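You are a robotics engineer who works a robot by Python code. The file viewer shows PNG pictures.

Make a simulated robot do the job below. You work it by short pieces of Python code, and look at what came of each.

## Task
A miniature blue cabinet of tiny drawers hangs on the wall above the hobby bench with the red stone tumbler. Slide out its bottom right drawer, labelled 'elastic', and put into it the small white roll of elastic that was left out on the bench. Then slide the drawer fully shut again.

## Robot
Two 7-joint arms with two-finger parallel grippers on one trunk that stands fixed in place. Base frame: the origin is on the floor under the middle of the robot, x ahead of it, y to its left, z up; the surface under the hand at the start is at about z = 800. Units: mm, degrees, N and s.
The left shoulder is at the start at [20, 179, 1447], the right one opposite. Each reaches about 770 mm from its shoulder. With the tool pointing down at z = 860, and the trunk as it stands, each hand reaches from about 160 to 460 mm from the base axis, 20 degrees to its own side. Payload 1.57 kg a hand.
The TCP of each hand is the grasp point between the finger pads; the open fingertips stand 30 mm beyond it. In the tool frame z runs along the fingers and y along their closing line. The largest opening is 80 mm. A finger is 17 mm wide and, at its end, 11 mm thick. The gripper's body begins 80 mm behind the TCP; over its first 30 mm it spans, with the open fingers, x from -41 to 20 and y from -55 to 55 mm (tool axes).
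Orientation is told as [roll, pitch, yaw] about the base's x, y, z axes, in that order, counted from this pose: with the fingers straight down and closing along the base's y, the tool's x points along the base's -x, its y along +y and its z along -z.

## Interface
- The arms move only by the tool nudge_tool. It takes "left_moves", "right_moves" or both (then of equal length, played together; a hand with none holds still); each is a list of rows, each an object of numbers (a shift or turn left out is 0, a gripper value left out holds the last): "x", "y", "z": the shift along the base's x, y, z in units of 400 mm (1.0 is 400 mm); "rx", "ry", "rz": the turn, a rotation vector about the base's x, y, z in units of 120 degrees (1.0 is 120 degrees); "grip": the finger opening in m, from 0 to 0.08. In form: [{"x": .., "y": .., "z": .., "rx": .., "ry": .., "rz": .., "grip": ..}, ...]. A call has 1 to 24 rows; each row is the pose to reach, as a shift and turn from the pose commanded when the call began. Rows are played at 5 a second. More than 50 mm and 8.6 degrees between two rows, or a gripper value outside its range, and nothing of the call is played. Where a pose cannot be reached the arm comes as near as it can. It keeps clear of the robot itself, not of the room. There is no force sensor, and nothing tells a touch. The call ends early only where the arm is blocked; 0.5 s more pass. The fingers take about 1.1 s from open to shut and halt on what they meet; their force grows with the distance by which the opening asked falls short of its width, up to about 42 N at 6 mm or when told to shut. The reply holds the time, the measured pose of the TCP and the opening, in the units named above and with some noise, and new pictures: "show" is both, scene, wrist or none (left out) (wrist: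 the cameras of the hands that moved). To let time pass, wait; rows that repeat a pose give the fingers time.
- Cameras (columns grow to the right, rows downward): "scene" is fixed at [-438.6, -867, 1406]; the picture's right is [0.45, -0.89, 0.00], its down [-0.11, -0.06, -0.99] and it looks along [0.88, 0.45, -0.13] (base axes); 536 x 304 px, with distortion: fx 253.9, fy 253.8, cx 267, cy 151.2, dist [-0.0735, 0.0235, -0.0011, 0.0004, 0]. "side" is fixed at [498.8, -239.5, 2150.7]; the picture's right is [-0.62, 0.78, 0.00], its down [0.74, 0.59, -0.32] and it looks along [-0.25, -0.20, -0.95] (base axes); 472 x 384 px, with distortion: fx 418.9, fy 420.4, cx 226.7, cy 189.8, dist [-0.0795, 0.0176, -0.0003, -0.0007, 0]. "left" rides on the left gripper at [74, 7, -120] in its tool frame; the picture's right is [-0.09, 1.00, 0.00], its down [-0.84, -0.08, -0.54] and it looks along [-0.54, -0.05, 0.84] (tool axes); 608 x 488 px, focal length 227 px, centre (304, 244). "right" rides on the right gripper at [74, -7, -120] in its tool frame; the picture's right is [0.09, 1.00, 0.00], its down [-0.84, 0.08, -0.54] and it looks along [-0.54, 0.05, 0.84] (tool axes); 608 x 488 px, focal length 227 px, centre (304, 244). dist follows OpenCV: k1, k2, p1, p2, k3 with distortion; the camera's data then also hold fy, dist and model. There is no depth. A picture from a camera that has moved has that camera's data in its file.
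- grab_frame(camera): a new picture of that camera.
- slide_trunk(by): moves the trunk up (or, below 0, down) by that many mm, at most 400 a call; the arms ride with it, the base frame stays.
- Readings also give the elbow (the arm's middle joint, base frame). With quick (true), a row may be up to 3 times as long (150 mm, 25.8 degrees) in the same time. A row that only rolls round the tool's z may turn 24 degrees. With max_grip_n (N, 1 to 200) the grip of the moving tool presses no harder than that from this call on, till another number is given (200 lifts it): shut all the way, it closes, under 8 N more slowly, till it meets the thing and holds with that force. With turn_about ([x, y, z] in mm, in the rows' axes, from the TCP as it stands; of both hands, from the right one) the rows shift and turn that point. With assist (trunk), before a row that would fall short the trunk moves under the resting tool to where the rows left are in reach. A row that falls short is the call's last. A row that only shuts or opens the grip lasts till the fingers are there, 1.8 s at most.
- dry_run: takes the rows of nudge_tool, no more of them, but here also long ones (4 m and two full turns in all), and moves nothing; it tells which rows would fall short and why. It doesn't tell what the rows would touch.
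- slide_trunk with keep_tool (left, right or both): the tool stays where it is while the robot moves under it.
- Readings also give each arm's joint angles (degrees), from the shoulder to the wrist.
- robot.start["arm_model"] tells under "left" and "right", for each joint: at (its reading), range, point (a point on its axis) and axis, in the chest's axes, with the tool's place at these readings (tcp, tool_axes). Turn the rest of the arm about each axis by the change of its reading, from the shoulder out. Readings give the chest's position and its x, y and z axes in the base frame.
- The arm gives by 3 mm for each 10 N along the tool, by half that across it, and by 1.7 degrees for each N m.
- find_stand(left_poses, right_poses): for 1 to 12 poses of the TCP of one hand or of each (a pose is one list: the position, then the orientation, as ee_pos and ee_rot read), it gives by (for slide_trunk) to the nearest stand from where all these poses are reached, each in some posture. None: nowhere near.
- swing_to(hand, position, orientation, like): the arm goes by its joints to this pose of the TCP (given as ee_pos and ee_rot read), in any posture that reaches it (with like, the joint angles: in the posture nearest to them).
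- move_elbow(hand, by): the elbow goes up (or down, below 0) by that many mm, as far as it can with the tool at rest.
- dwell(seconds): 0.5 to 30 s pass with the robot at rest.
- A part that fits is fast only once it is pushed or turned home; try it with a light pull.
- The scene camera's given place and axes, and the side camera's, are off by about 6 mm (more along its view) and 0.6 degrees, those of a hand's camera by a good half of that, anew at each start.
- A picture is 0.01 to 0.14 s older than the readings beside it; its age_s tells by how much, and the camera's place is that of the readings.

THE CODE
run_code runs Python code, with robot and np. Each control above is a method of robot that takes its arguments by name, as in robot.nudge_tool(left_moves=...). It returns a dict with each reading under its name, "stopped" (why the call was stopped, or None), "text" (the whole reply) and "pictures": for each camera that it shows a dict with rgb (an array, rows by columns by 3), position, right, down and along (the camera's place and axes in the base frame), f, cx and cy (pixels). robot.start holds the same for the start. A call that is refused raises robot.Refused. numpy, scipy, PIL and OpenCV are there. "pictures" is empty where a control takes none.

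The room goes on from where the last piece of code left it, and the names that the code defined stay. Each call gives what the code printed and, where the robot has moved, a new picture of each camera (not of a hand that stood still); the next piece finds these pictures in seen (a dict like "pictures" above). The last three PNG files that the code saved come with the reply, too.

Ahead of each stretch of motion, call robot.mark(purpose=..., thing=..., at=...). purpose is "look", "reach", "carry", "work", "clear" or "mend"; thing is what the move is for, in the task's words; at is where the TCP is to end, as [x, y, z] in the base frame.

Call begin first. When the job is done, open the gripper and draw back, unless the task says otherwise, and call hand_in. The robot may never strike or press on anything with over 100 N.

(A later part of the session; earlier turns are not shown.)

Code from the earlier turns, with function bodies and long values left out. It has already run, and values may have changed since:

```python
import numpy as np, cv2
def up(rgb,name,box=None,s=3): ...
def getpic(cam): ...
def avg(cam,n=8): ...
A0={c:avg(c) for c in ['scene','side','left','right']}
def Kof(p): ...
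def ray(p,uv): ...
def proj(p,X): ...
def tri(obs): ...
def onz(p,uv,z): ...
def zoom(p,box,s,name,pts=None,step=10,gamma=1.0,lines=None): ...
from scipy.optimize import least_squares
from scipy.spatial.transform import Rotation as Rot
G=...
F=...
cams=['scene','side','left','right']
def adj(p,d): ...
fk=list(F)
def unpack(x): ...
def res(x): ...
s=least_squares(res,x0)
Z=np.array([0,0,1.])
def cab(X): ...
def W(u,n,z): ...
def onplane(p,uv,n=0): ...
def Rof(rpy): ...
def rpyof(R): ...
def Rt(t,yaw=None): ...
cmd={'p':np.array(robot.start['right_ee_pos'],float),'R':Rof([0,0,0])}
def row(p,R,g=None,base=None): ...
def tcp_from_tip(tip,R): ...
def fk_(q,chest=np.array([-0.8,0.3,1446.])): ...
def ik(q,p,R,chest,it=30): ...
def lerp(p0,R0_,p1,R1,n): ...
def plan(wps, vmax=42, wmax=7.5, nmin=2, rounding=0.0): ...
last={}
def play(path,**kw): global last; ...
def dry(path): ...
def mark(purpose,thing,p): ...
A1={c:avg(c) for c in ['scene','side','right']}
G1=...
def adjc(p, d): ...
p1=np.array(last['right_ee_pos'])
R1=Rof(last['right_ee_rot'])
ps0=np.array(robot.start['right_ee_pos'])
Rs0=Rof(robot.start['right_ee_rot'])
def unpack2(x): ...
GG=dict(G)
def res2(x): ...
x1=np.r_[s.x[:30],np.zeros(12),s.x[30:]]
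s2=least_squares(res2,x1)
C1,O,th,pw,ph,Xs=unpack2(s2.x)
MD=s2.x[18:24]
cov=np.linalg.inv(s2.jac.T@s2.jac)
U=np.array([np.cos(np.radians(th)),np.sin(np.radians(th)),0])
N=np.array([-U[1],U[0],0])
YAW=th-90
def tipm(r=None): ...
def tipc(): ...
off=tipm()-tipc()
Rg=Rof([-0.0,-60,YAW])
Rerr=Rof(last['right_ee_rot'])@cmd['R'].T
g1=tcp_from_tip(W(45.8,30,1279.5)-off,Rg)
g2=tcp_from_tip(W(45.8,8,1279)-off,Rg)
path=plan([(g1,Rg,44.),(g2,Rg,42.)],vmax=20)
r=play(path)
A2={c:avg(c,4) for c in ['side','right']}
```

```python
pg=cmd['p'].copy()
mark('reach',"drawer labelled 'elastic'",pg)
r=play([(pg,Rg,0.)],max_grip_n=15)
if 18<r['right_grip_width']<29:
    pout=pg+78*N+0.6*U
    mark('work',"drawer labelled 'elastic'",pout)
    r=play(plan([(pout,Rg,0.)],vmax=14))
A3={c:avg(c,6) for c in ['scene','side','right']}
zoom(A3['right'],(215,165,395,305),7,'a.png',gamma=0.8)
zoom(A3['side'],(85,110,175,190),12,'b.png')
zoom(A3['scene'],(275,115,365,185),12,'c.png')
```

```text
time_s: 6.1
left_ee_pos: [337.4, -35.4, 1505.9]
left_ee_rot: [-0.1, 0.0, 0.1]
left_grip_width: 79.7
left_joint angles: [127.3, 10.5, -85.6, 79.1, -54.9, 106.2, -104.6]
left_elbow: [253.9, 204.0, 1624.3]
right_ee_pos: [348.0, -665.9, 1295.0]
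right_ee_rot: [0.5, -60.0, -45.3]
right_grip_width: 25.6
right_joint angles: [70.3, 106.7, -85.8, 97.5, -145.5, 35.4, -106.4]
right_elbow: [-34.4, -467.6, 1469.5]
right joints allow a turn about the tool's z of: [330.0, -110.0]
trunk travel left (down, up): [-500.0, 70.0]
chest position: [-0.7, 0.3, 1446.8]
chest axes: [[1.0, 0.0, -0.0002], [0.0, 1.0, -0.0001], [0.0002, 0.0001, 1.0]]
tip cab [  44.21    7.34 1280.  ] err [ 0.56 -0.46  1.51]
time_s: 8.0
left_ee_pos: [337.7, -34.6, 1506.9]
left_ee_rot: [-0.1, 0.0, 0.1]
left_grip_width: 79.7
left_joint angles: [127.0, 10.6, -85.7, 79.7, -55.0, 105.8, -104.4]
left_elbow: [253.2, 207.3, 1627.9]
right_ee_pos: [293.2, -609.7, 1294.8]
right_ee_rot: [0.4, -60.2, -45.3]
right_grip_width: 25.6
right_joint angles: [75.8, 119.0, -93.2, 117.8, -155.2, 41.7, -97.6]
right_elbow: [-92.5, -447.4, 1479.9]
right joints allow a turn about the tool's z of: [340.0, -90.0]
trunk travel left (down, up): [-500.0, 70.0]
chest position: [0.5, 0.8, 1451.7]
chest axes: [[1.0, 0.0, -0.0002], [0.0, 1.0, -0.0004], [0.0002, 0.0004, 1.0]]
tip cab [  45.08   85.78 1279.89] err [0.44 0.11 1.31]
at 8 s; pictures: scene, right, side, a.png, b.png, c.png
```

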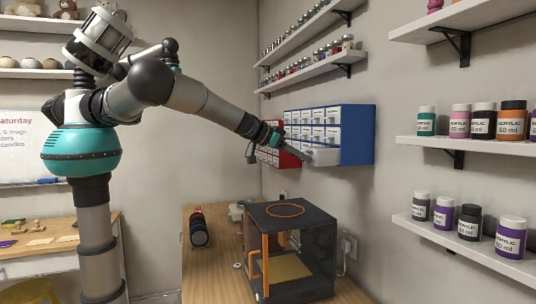

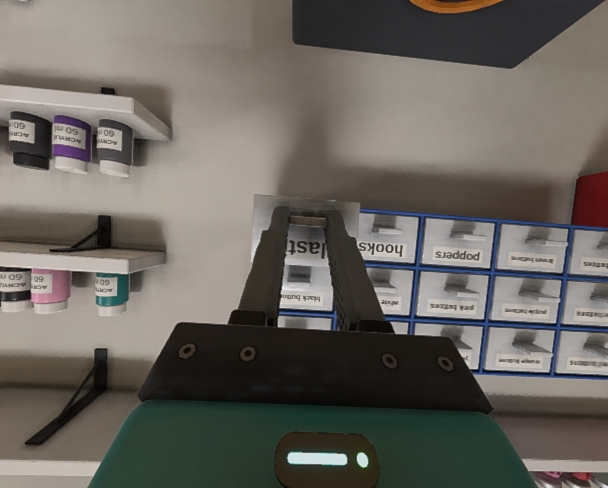

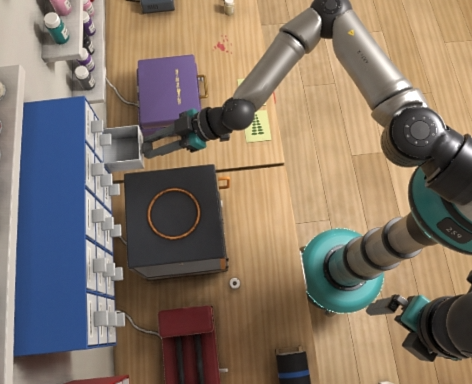

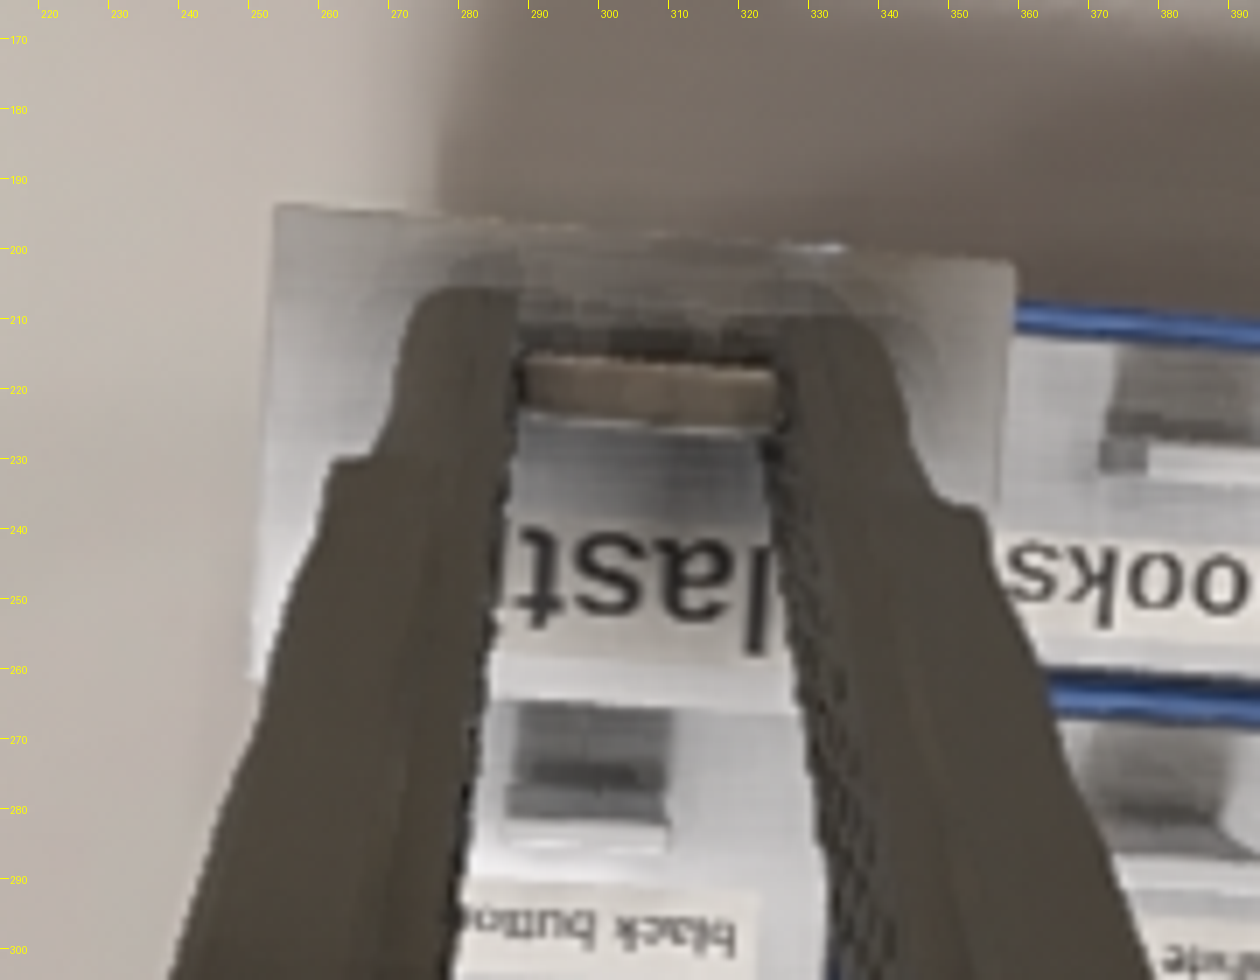

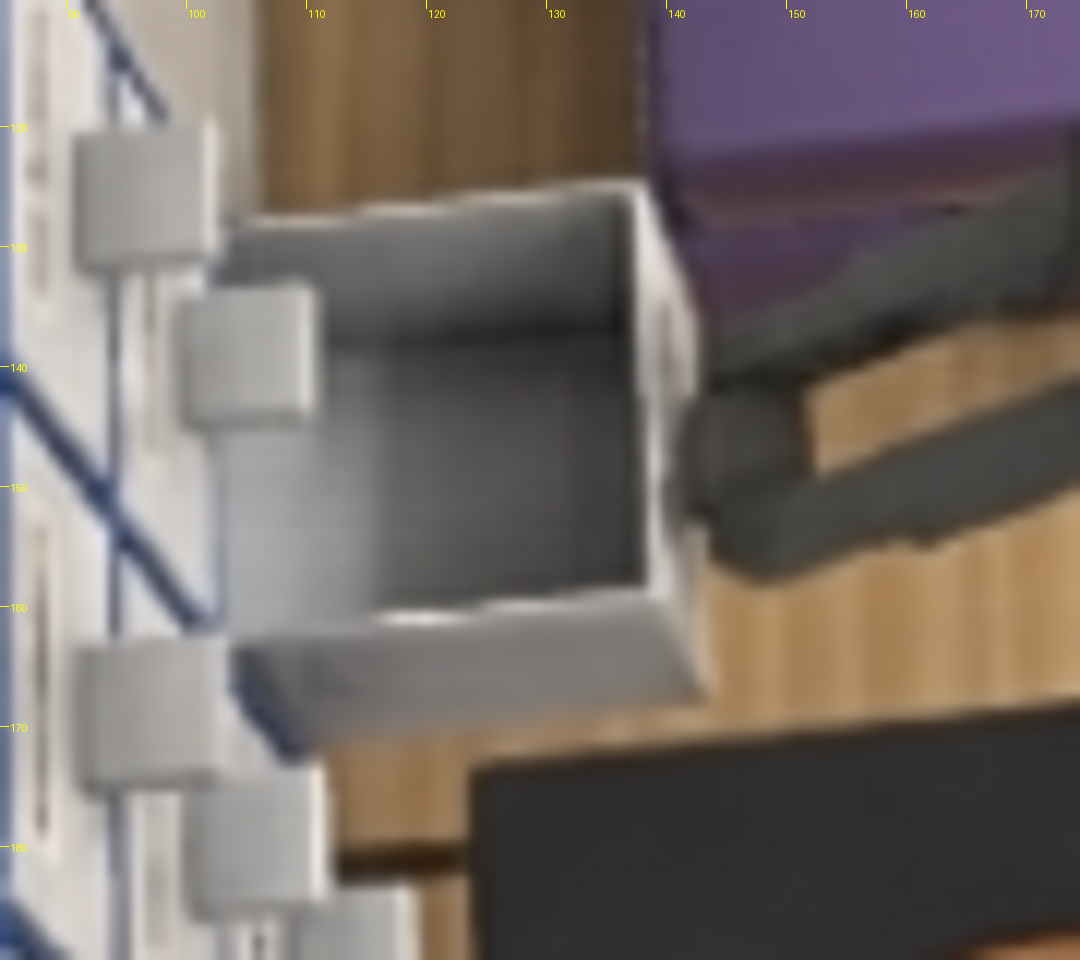

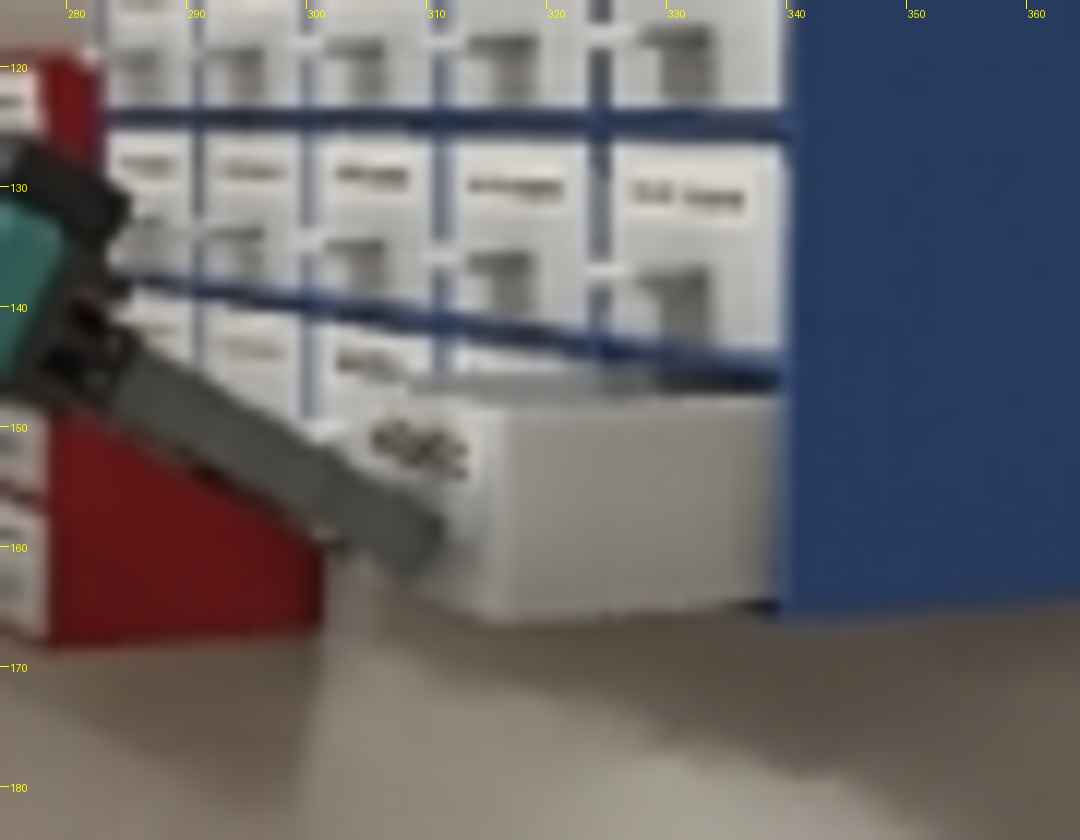

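```python
ch=np.array(last['chest position'])
def sim(path,ch,q=None,every=3):
    q=np.array(last['right_joint angles']) if q is None else q
    for i,(p,R,g) in enumerate(path):
        q,e=ik(q,p,R,ch,8)
        if i%every==0 or i==len(path)-1:
            _,_,pts,_=fk_(q,ch)
            print(i,'tip',cab(p+30*R[:,2]).round(),np.round(q),round(e,3),'elb',cab(pts[3]).round())
    return q
def wp(u,n,z,t,g,yaw=None):
    R=Rt(t,yaw);return (tcp_from_tip(W(u,n,z),R),R,float(g))
for t in (25,30):
    path=plan([wp(45,140,1279,58,44),wp(325,290,1150,t+3,52),wp(319,295,900,t,56),wp(319,264,800,t,56)],rounding=0.7)
    dry(path);sim(path,ch)
print(cab(onz(C1['side'],(229,282.7),805)),cab(onz(C1['side'],(239.5,282.7),805)))
print('bench z',tri([(C1['side'],(283,163.8)),(C1['right'],(253,8))]))
```

```text
20 every row is in reach
0 tip [  46.  101. 1278.] [  76.  121.  -93.  121. -155.   43.  -97.] 0.0 elb [-116.  508. 1481.]
3 tip [ 107.  173. 1250.] [  74.  118.  -93.  137. -152.   60.  -92.] 0.0 elb [-112.  497. 1481.]
6 tip [ 209.  227. 1203.] [  74.   96.  -93.  141. -144.   81.  -81.] 0.0 elb [ -52.  405. 1451.]
9 tip [ 306.  280. 1153.] [  73.   71.  -93.  134. -135.   91.  -69.] 0.0 elb [  49.  340. 1416.]
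12 tip [ 322.  292. 1045.] [  62.   62. -100.  120. -146.   79.  -62.] 0.0 elb [  85.  338. 1372.]
15 tip [320. 293. 923.] [  51.   51. -104.   98. -154.   64.  -57.] 0.0 elb [ 119.  353. 1316.]
18 tip [319. 269. 815.] [  41.   35. -105.   62. -154.   44.  -59.] 0.0 elb [ 169.  392. 1256.]
19 tip [319. 264. 800.] [  40.   32. -105.   54. -153.   40.  -61.] 0.0 elb [ 180.  403. 1246.]
20 every row is in reach
0 tip [  46.  101. 1278.] [  76.  121.  -93.  121. -155.   43.  -97.] 0.0 elb [-116.  508. 1481.]
3 tip [ 107.  173. 1250.] [  75.  119.  -94.  137. -154.   60.  -91.] 0.0 elb [-112.  498. 1479.]
6 tip [ 209.  227. 1203.] [  75.   96.  -96.  142. -150.   82.  -78.] 0.0 elb [ -52.  404. 1449.]
9 tip [ 306.  280. 1154.] [  74.   70.  -97.  136. -142.   93.  -65.] 0.0 elb [  55.  338. 1413.]
12 tip [ 322.  292. 1045.] [  62.   60. -103.  121. -152.   83.  -57.] 0.0 elb [  93.  337. 1367.]
15 tip [320. 293. 923.] [  51.   49. -107.   98. -161.   68.  -51.] 0.0 elb [ 127.  355. 1310.]
18 tip [319. 269. 815.] [  41.   33. -108.   62. -162.   47.  -51.] 0.0 elb [ 175.  398. 1251.]
19 tip [319. 264. 800.] [  39.   30. -108.   55. -161.   43.  -51.] 0.0 elb [ 185.  409. 1241.]
[316.66 249.9  805.  ] [320.41 282.95 805.  ]
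bench z (array([ -50.04, -425.7 ,  789.64]), [0.8, 0.8])
at 8 s; pictures: scene, side
```

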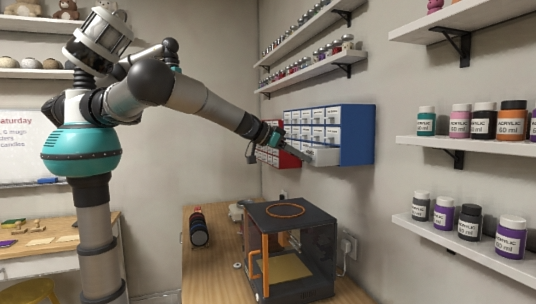

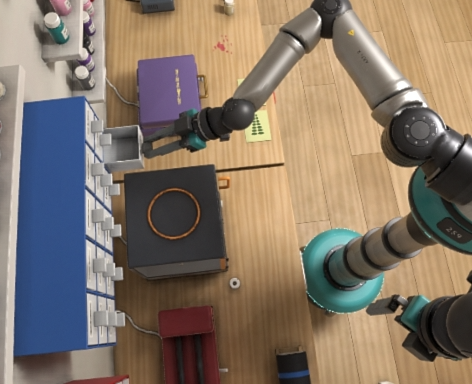

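```python
mark('clear',"drawer labelled 'elastic'",cmd['p'])
r=play([(cmd['p'],cmd['R'],44.)])
A4={c:avg(c,4) for c in ['scene','right']}
zoom(A4['right'],(215,165,395,305),7,'a.png',gamma=0.8)
```

```text
time_s: 8.7
left_ee_pos: [337.6, -34.9, 1506.9]
left_ee_rot: [-0.1, 0.0, 0.1]
left_grip_width: 79.7
left_joint angles: [127.0, 10.6, -85.7, 79.7, -55.0, 105.8, -104.4]
left_elbow: [253.2, 207.3, 1627.9]
right_ee_pos: [292.3, -610.4, 1292.7]
right_ee_rot: [-0.6, -60.1, -44.4]
right_grip_width: 43.6
right_joint angles: [75.6, 119.0, -93.1, 117.9, -155.2, 42.0, -97.9]
right_elbow: [-96.0, -450.2, 1480.4]
right joints allow a turn about the tool's z of: [340.0, -90.0]
trunk travel left (down, up): [-500.0, 70.0]
chest position: [0.4, 0.5, 1451.7]
chest axes: [[1.0, 0.0, -0.0001], [0.0, 1.0, -0.0002], [0.0001, 0.0002, 1.0]]
tip cab [  43.83   85.95 1277.75] err [-0.46 -0.59 -0.79]
at 9 s; pictures: scene, right, side, a.png
```

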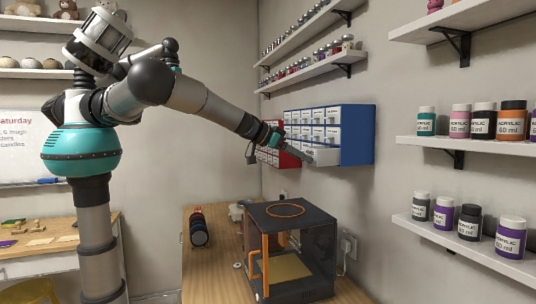

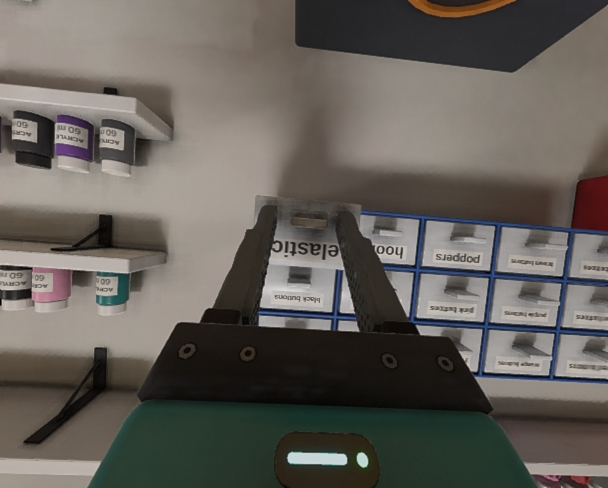

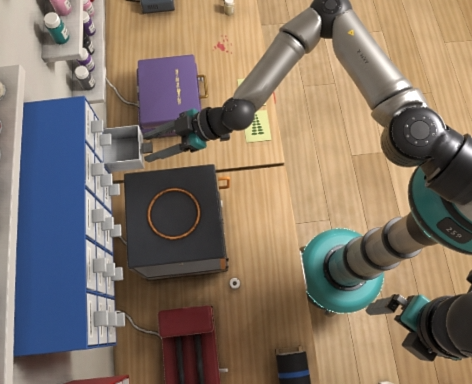

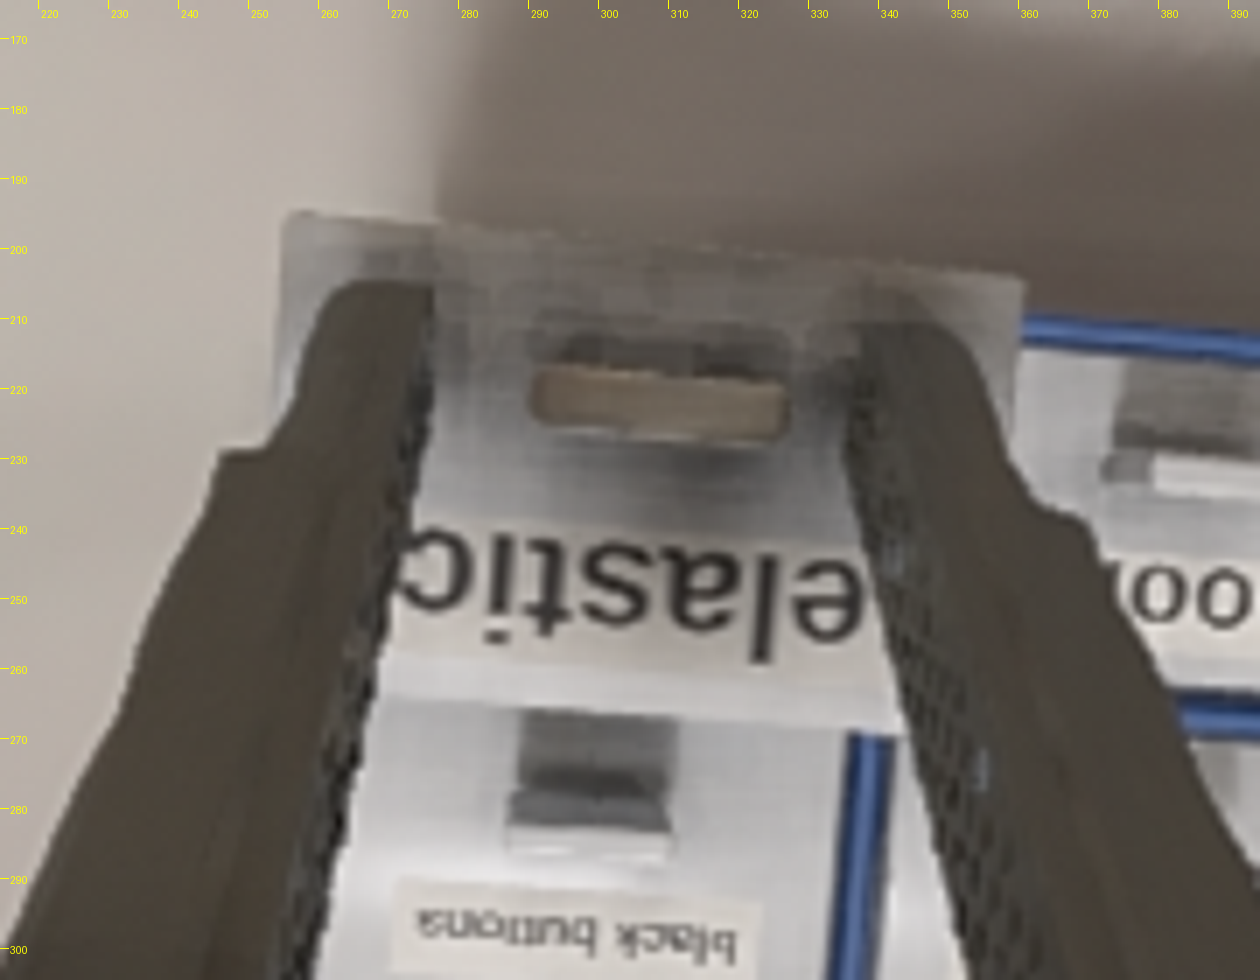

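```python
path=plan([wp(45,150,1279,58,44),wp(325,295,1150,29,52),wp(320,295,920,25,56),wp(319,283,865,25,56)],rounding=0.6)
for p,R,g in path: print(cab(p+30*R[:,2]).round(1),round(g))
dry(path)
mark('reach','small white roll of elastic',path[-1][0])
r=play(path)
A5={c:avg(c,6) for c in ['scene','side','right']}
zoom(A5['right'],(230,110,390,270),7,'a.png',gamma=0.8)
zoom(A5['scene'],(195,215,275,295),12,'b.png')
```

```text
[  44.9  101.9 1278.5] 44
[  48.3  131.8 1277.2] 44
[  68.6  160.1 1267.9] 45
[ 102.3  179.2 1252.2] 46
[ 137.5  197.3 1235.8] 47
[ 172.8  215.5 1219.5] 48
[ 208.   233.8 1203.2] 49
[ 243.3  252.1 1187.1] 50
[ 278.4  270.5 1170.9] 51
[ 309.7  287.  1152.1] 52
[ 323.   294.3 1120.4] 52
[ 323.4  295.  1079.4] 53
[ 322.6  295.  1037.4] 54
[321.6 295.  995.4] 55
[320.7 294.8 953.4] 55
[319.9 291.8 911.8] 56
[319.3 286.3 880.5] 56
[319. 283. 865.] 56
18 every row is in reach
time_s: 12.9
left_ee_pos: [337.7, -35.0, 1507.2]
left_ee_rot: [-0.1, 0.0, 0.1]
left_grip_width: 79.7
left_joint angles: [127.4, 10.3, -85.5, 78.7, -54.8, 106.4, -104.8]
left_elbow: [249.2, 204.8, 1626.5]
right_ee_pos: [358.1, -285.3, 892.8]
right_ee_rot: [0.0, -24.9, -44.7]
right_grip_width: 55.9
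right_joint angles: [44.7, 44.5, -101.8, 83.0, -155.8, 55.8, -59.3]
right_elbow: [177.2, -363.9, 1279.8]
right joints allow a turn about the tool's z of: [250.0, -140.0]
trunk travel left (down, up): [-500.0, 70.0]
chest position: [-0.5, -0.8, 1445.8]
chest axes: [[1.0, 0.0, 0.0], [0.0, 1.0, 0.0], [0.0, 0.0, 1.0]]
tip cab [320.18 282.91 865.59] err [0.88 0.68 0.61]
at 13 s; pictures: scene, right, side, a.png, b.png
```

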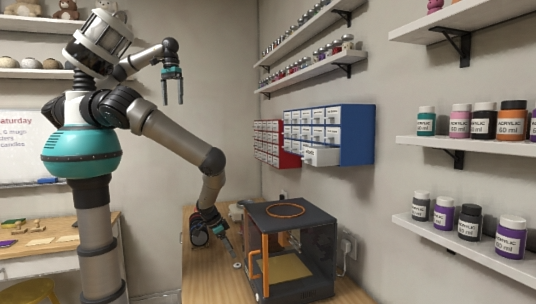

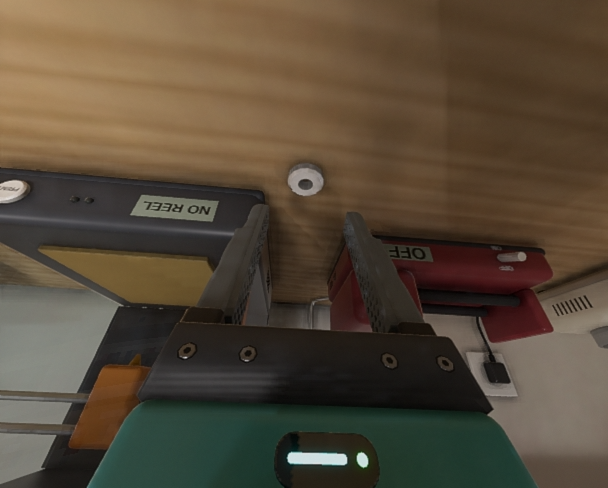

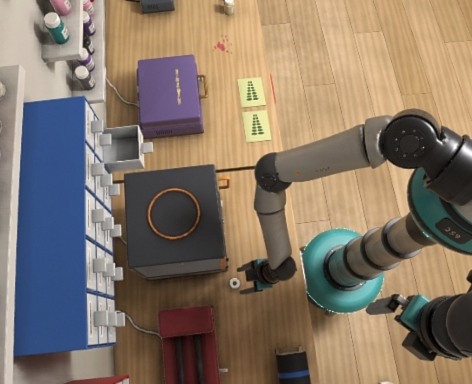

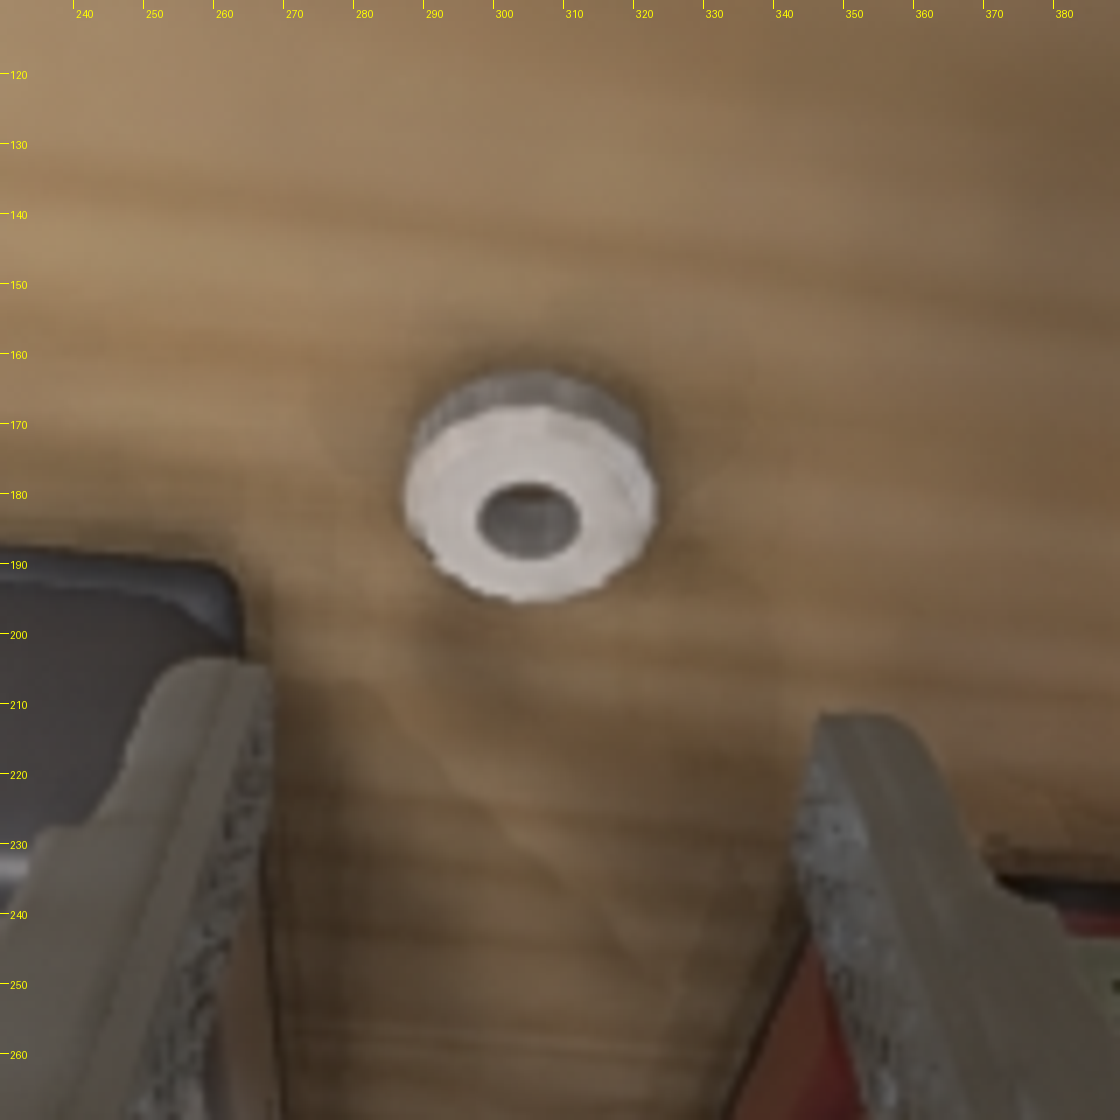

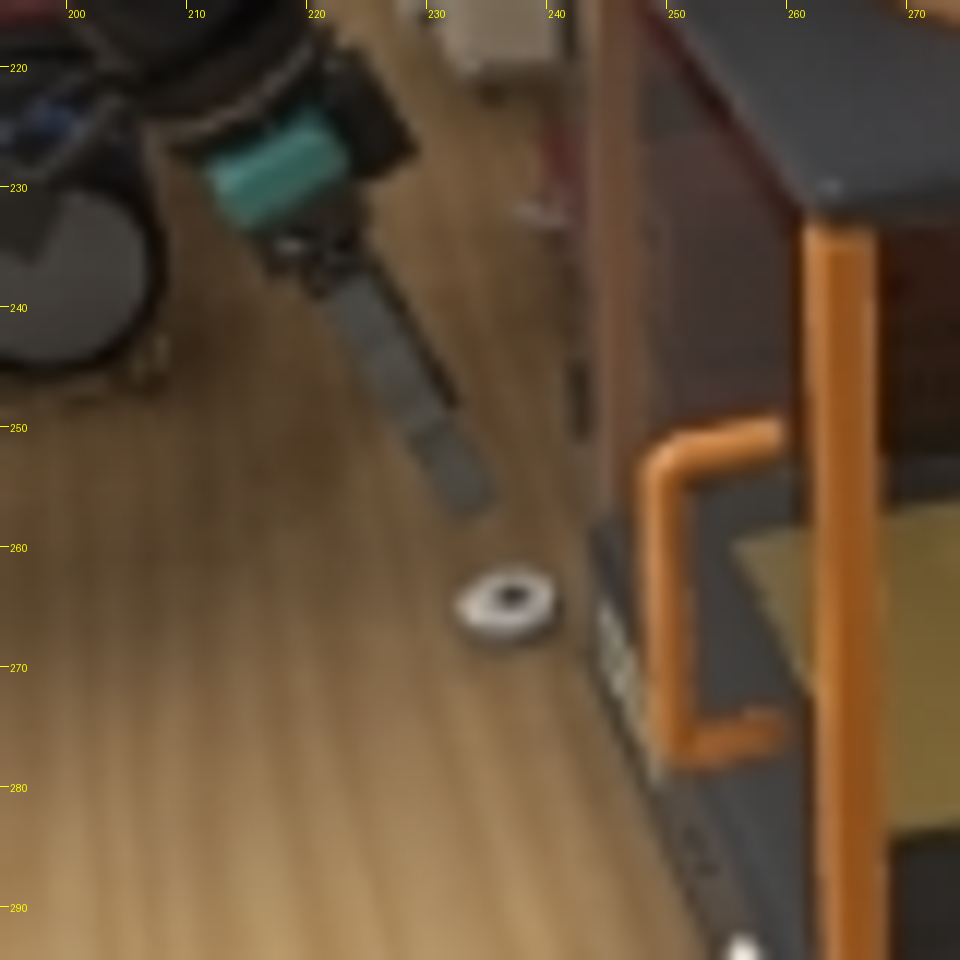

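```python
c5=adjc(A5['right'],MD)
zoom(A5['right'],(280,155,330,205),20,'a.png',gamma=0.9,step=5)
ob=[(c5,(305.1,184))]+[(C1[c],uv) for c,uv in F['roll'].items()]
for sel in ([0,1,2,3,4],[0,2],[0,3],[0,4],[0,1]):
    X,e=tri([ob[i] for i in sel]);print(sel,cab(X),e)
for z in (798,802,806,810):
    a,b,c,d=[cab(onz(c5,uv,z)) for uv in [(287.3,180.5),(323.3,182),(305.5,167.3),(305,195.6)]]
    print(z,'centre',(a[0]+b[0])/2,(c[1]+d[1])/2,'dia',b[0]-a[0],c[1]-d[1])
    o,v=ray(c5,(305.5,162.3));t=(c[1]-(o-O)@N)/(v@N);print('  bottom z',(o+t*v)[2])
    o,v=ray(c5,(305.1,184));t=((c[1]+d[1])/2-(o-O)@N)/(v@N);print('  core z',(o+t*v)[2])
zoom(A5['side'],(215,250,295,310),14,'b.png')
Rm=Rof(last['right_ee_rot']);tm=tipm()
print(proj(C1['side'],[tm+Rm@[0,-33,0],tm+Rm@[0,33,0]]),proj(C1['scene'],[tm+Rm@[0,-33,0],tm+Rm@[0,33,0]]))
```

```text
[0, 1, 2, 3, 4] [318.63 266.05 806.79] [2.6, 1.0, 0.2, 0.5, 2.4]
[0, 2] [318.53 266.04 810.33] [0.5, 0.5]
[0, 3] [317.71 266.75 811.13] [0.3, 0.3]
[0, 4] [319.45 269.57 813.35] [1.7, 1.7]
[0, 1] [317.69 265.32 807.46] [1.6, 1.6]
798 centre 318.5116405304881 256.58104873115275 dia 35.67624544306659 36.6644817590566
  bottom z 790.9012521940031
  core z 800.2501902857076
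802 centre 318.3196270130621 260.2380124891822 dia 34.85153331345191 35.81692500365244
  bottom z 795.0653508357736
  core z 804.1981736230931
806 centre 318.1276134956362 263.8949762472117 dia 34.026821183837285 34.969368248248315
  bottom z 799.2294494775442
  core z 808.1461569604787
810 centre 317.93559997821023 267.55194000524114 dia 33.20210905422266 34.1218114928441
  bottom z 803.3935481193148
  core z 812.0941402978642
[[238.72 269.72]
 [241.47 291.65]] [[234.23 255.37]
 [231.1  247.71]]
at 13 s; pictures: a.png, b.png
```

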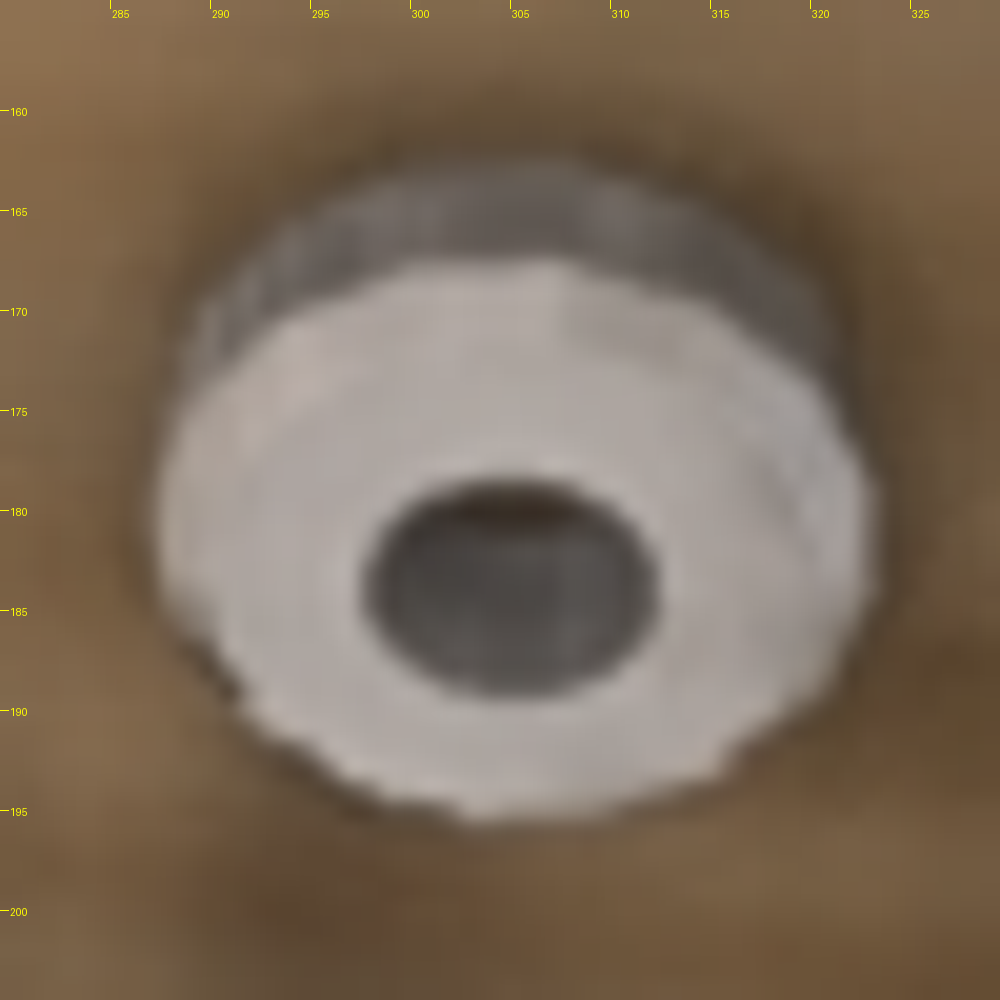

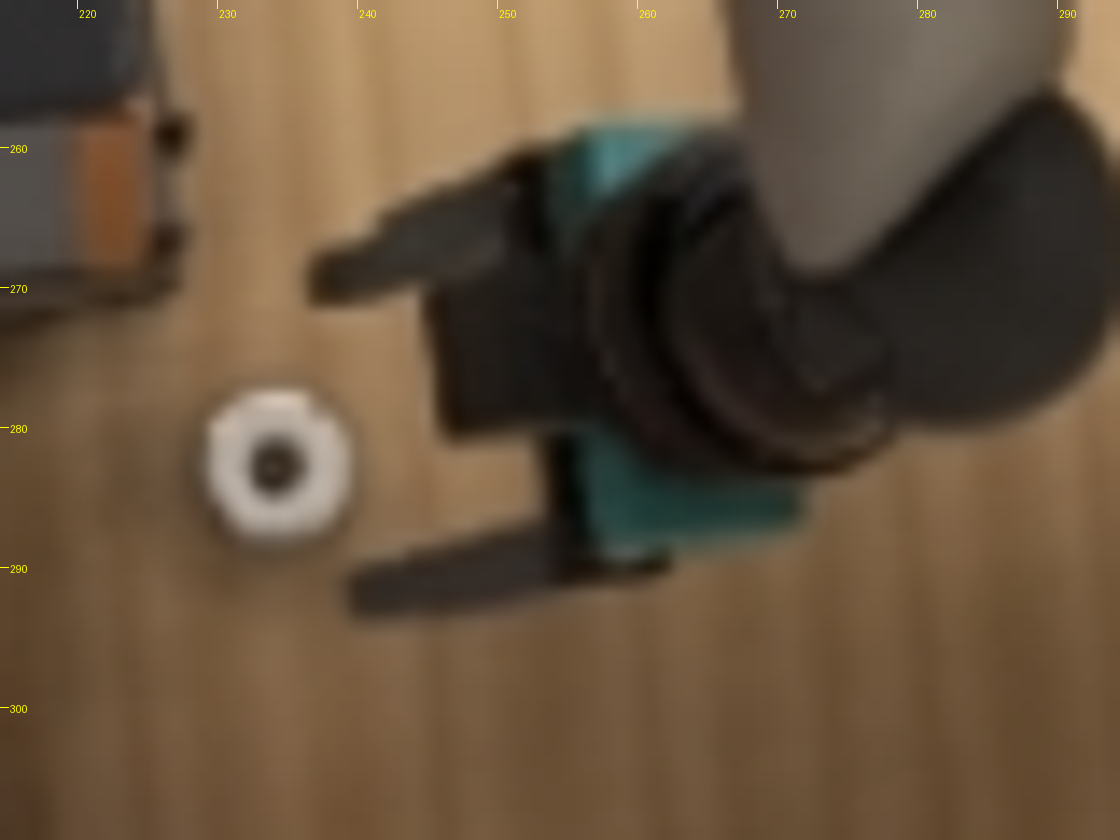

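```python
path=plan([wp(317.8,270,828,20,52),wp(317.8,264.5,805,20,50)],vmax=20,rounding=0.4)
mark('reach','small white roll of elastic',path[-1][0])
r=play(path)
A6={c:avg(c,6) for c in ['side','right']}
c6=adjc(A6['right'],MD)
zoom(A6['right'],(250,170,370,280),9,'a.png',gamma=0.8)
```

```text
time_s: 14.4
left_ee_pos: [337.7, -35.0, 1507.2]
left_ee_rot: [-0.1, 0.0, 0.1]
left_grip_width: 79.7
left_joint angles: [127.4, 10.3, -85.5, 78.7, -54.8, 106.4, -104.8]
left_elbow: [249.2, 204.8, 1626.5]
right_ee_pos: [372.8, -302.5, 836.8]
right_ee_rot: [0.0, -19.8, -45.2]
right_grip_width: 50.0
right_joint angles: [41.9, 35.6, -102.0, 58.4, -143.3, 39.2, -71.6]
right_elbow: [185.4, -325.9, 1255.0]
right joints allow a turn about the tool's z of: [270.0, -130.0]
trunk travel left (down, up): [-500.0, 70.0]
chest position: [-0.5, -0.8, 1445.8]
chest axes: [[1.0, 0.0, 0.0], [0.0, 1.0, 0.0], [0.0, 0.0, 1.0]]
tip cab [318.33 262.82 808.57] err [ 1.65 -0.87  3.61]
at 14 s; pictures: scene, right, side, a.png
```

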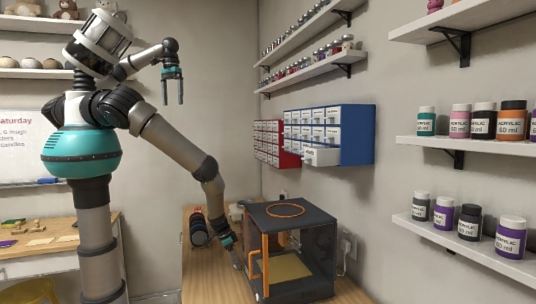

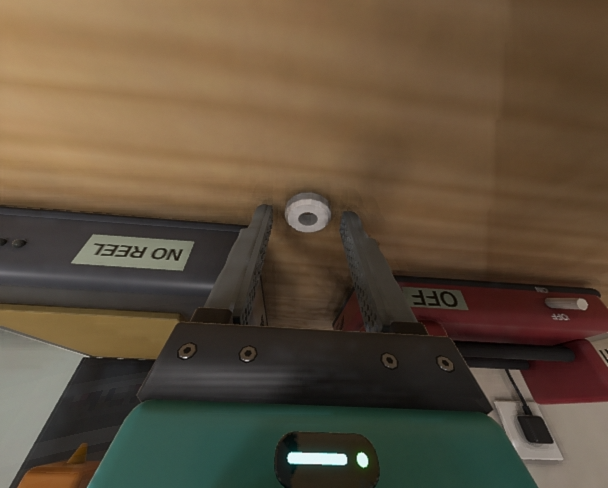

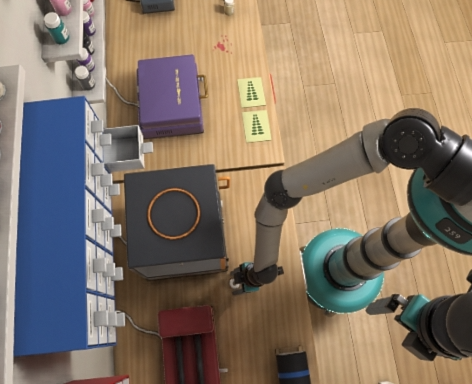

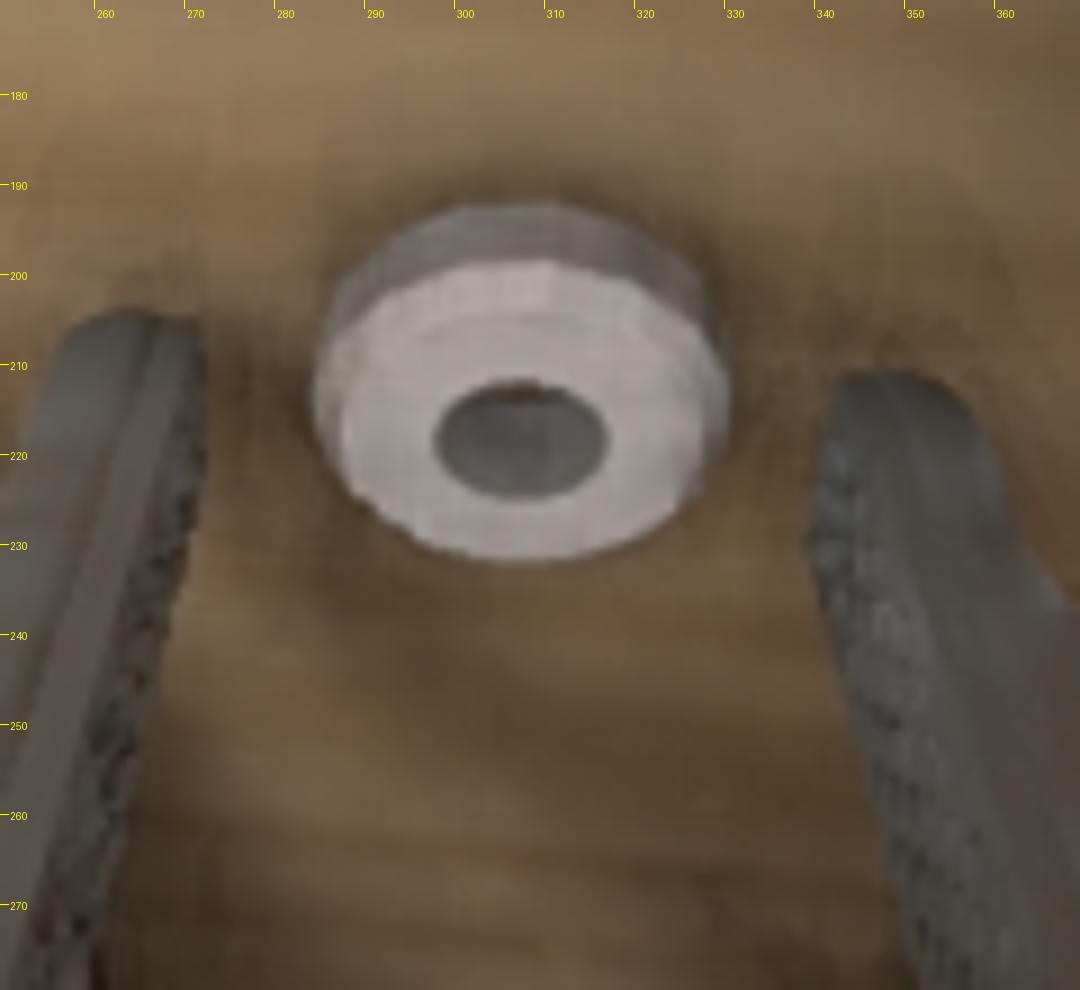

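```python
Rm=Rof(last['right_ee_rot']);pm=np.array(last['right_ee_pos'])
print('cam in tool',Rm.T@(A6['right']['position']-pm))
X,e=tri([(c5,(305.1,184)),(c6,(307.4,218.3))]);print('hole',cab(X),e)
X,e=tri([(c5,(305.5,162.3)),(c6,(307.5,191.8))]);print('near bottom',cab(X),e)
X,e=tri([(c5,(305.5,167.3)),(c6,(307.5,198.4))]);print('near shoulder',cab(X),e)
X,e=tri([(c6,(307.4,218.3)),(C1['side'],(234.2,282.7)),(C1['right'],(287.7,171))]);print('hole',cab(X),e)
for z in (806,809,812,815):
    a,b,c,d=[cab(onz(c6,uv,z)) for uv in [(297.6,218.3),(317.3,218.5),(307.4,211.7),(307.4,225)]]
    a5,b5=[cab(onz(c5,uv,z)) for uv in [(297.6,184),(312.5,184)]]
    print(z,(a+b)/2,b[0]-a[0],c[1]-d[1],'|',(a5+b5)/2,b5[0]-a5[0])
# bench plane by photo-consistency
def ortho(p,z,us,ns):
    uu,nn=np.meshgrid(us,ns);X=W(0,0,z)+uu.reshape(-1,1)*U+nn.reshape(-1,1)*N
    uv=proj(p,X).astype(np.float32)
    return cv2.remap(np.asarray(p['rgb'],np.float32).mean(2),uv[:,0].reshape(uu.shape),uv[:,1].reshape(uu.shape),cv2.INTER_LINEAR)
us=np.arange(150,450,1.);ns=np.arange(295,420,1.)
def hp(a): return cv2.GaussianBlur(a,(0,0),1)-cv2.GaussianBlur(a,(0,0),6)
for z in range(792,812,2):
    a,b=hp(ortho(c5,z,us,ns)),hp(ortho(c6,z,us,ns));print(z,round(float((a*b).sum()/np.sqrt((a*a).sum()*(b*b).sum())),3),end='; ')
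```

```text
cam in tool [  73.26   -5.76 -120.44]
hole [317.27 276.83 822.21] [0.2, 0.2]
near bottom [315.24 302.03 826.19] [0.5, 0.5]
near shoulder [315.51 300.   829.34] [0.5, 0.5]
hole [318.15 266.28 811.41] [0.5, 1.0, 0.9]
806 [318.4  259.89 806.  ] 14.792865625397326 14.301639490647261 | [318.19 261.9  806.  ] 14.204124344411298
809 [318.16 262.99 809.  ] 14.421819493307396 13.942914673568026 | [318.04 264.68 809.  ] 13.94592405057324
812 [317.92 266.09 812.  ] 14.05077336121758 13.58418985648882 | [317.9  267.46 812.  ] 13.687723756735124
815 [317.69 269.2  815.  ] 13.679727229127593 13.225465039409585 | [317.75 270.24 815.  ] 13.429523462897066
792 -0.155; 794 -0.15; 796 -0.143; 798 -0.137; 800 -0.128; 802 -0.122; 804 -0.116; 806 -0.112; 808 -0.108; 810 -0.103;
at 14 s; pictures: none, as the robot has not moved
```

```python
pr=cmd['p']+1.5*N-4*Z
mark('reach','small white roll of elastic',pr)
r=play([(pr,cmd['R'],44.),(pr,cmd['R'],0.)],max_grip_n=15)
A7={c:avg(c,4) for c in ['right']}
zoom(A7['right'],(250,170,370,280),9,'a.png',gamma=0.8)
```

```text
time_s: 16.1
left_ee_pos: [337.7, -35.0, 1507.1]
left_ee_rot: [-0.1, 0.0, 0.1]
left_grip_width: 79.7
left_joint angles: [127.4, 10.3, -85.5, 78.7, -54.8, 106.4, -104.8]
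left_elbow: [249.2, 204.8, 1626.5]
right_ee_pos: [370.5, -301.8, 831.5]
right_ee_rot: [0.0, -19.9, -44.9]
right_grip_width: 32.9
right_joint angles: [41.3, 34.9, -102.0, 57.3, -143.7, 38.7, -71.4]
right_elbow: [182.5, -322.4, 1252.2]
right joints allow a turn about the tool's z of: [270.0, -130.0]
trunk travel left (down, up): [-500.0, 70.0]
chest position: [-0.5, -0.8, 1445.7]
chest axes: [[1.0, 0.0, 0.0], [0.0, 1.0, 0.0], [0.0, 0.0, 1.0]]
tip cab [317.25 264.89 803.29] err [ 0.41 -1.23  2.31]
at 16 s; pictures: scene, right, side, a.png
```

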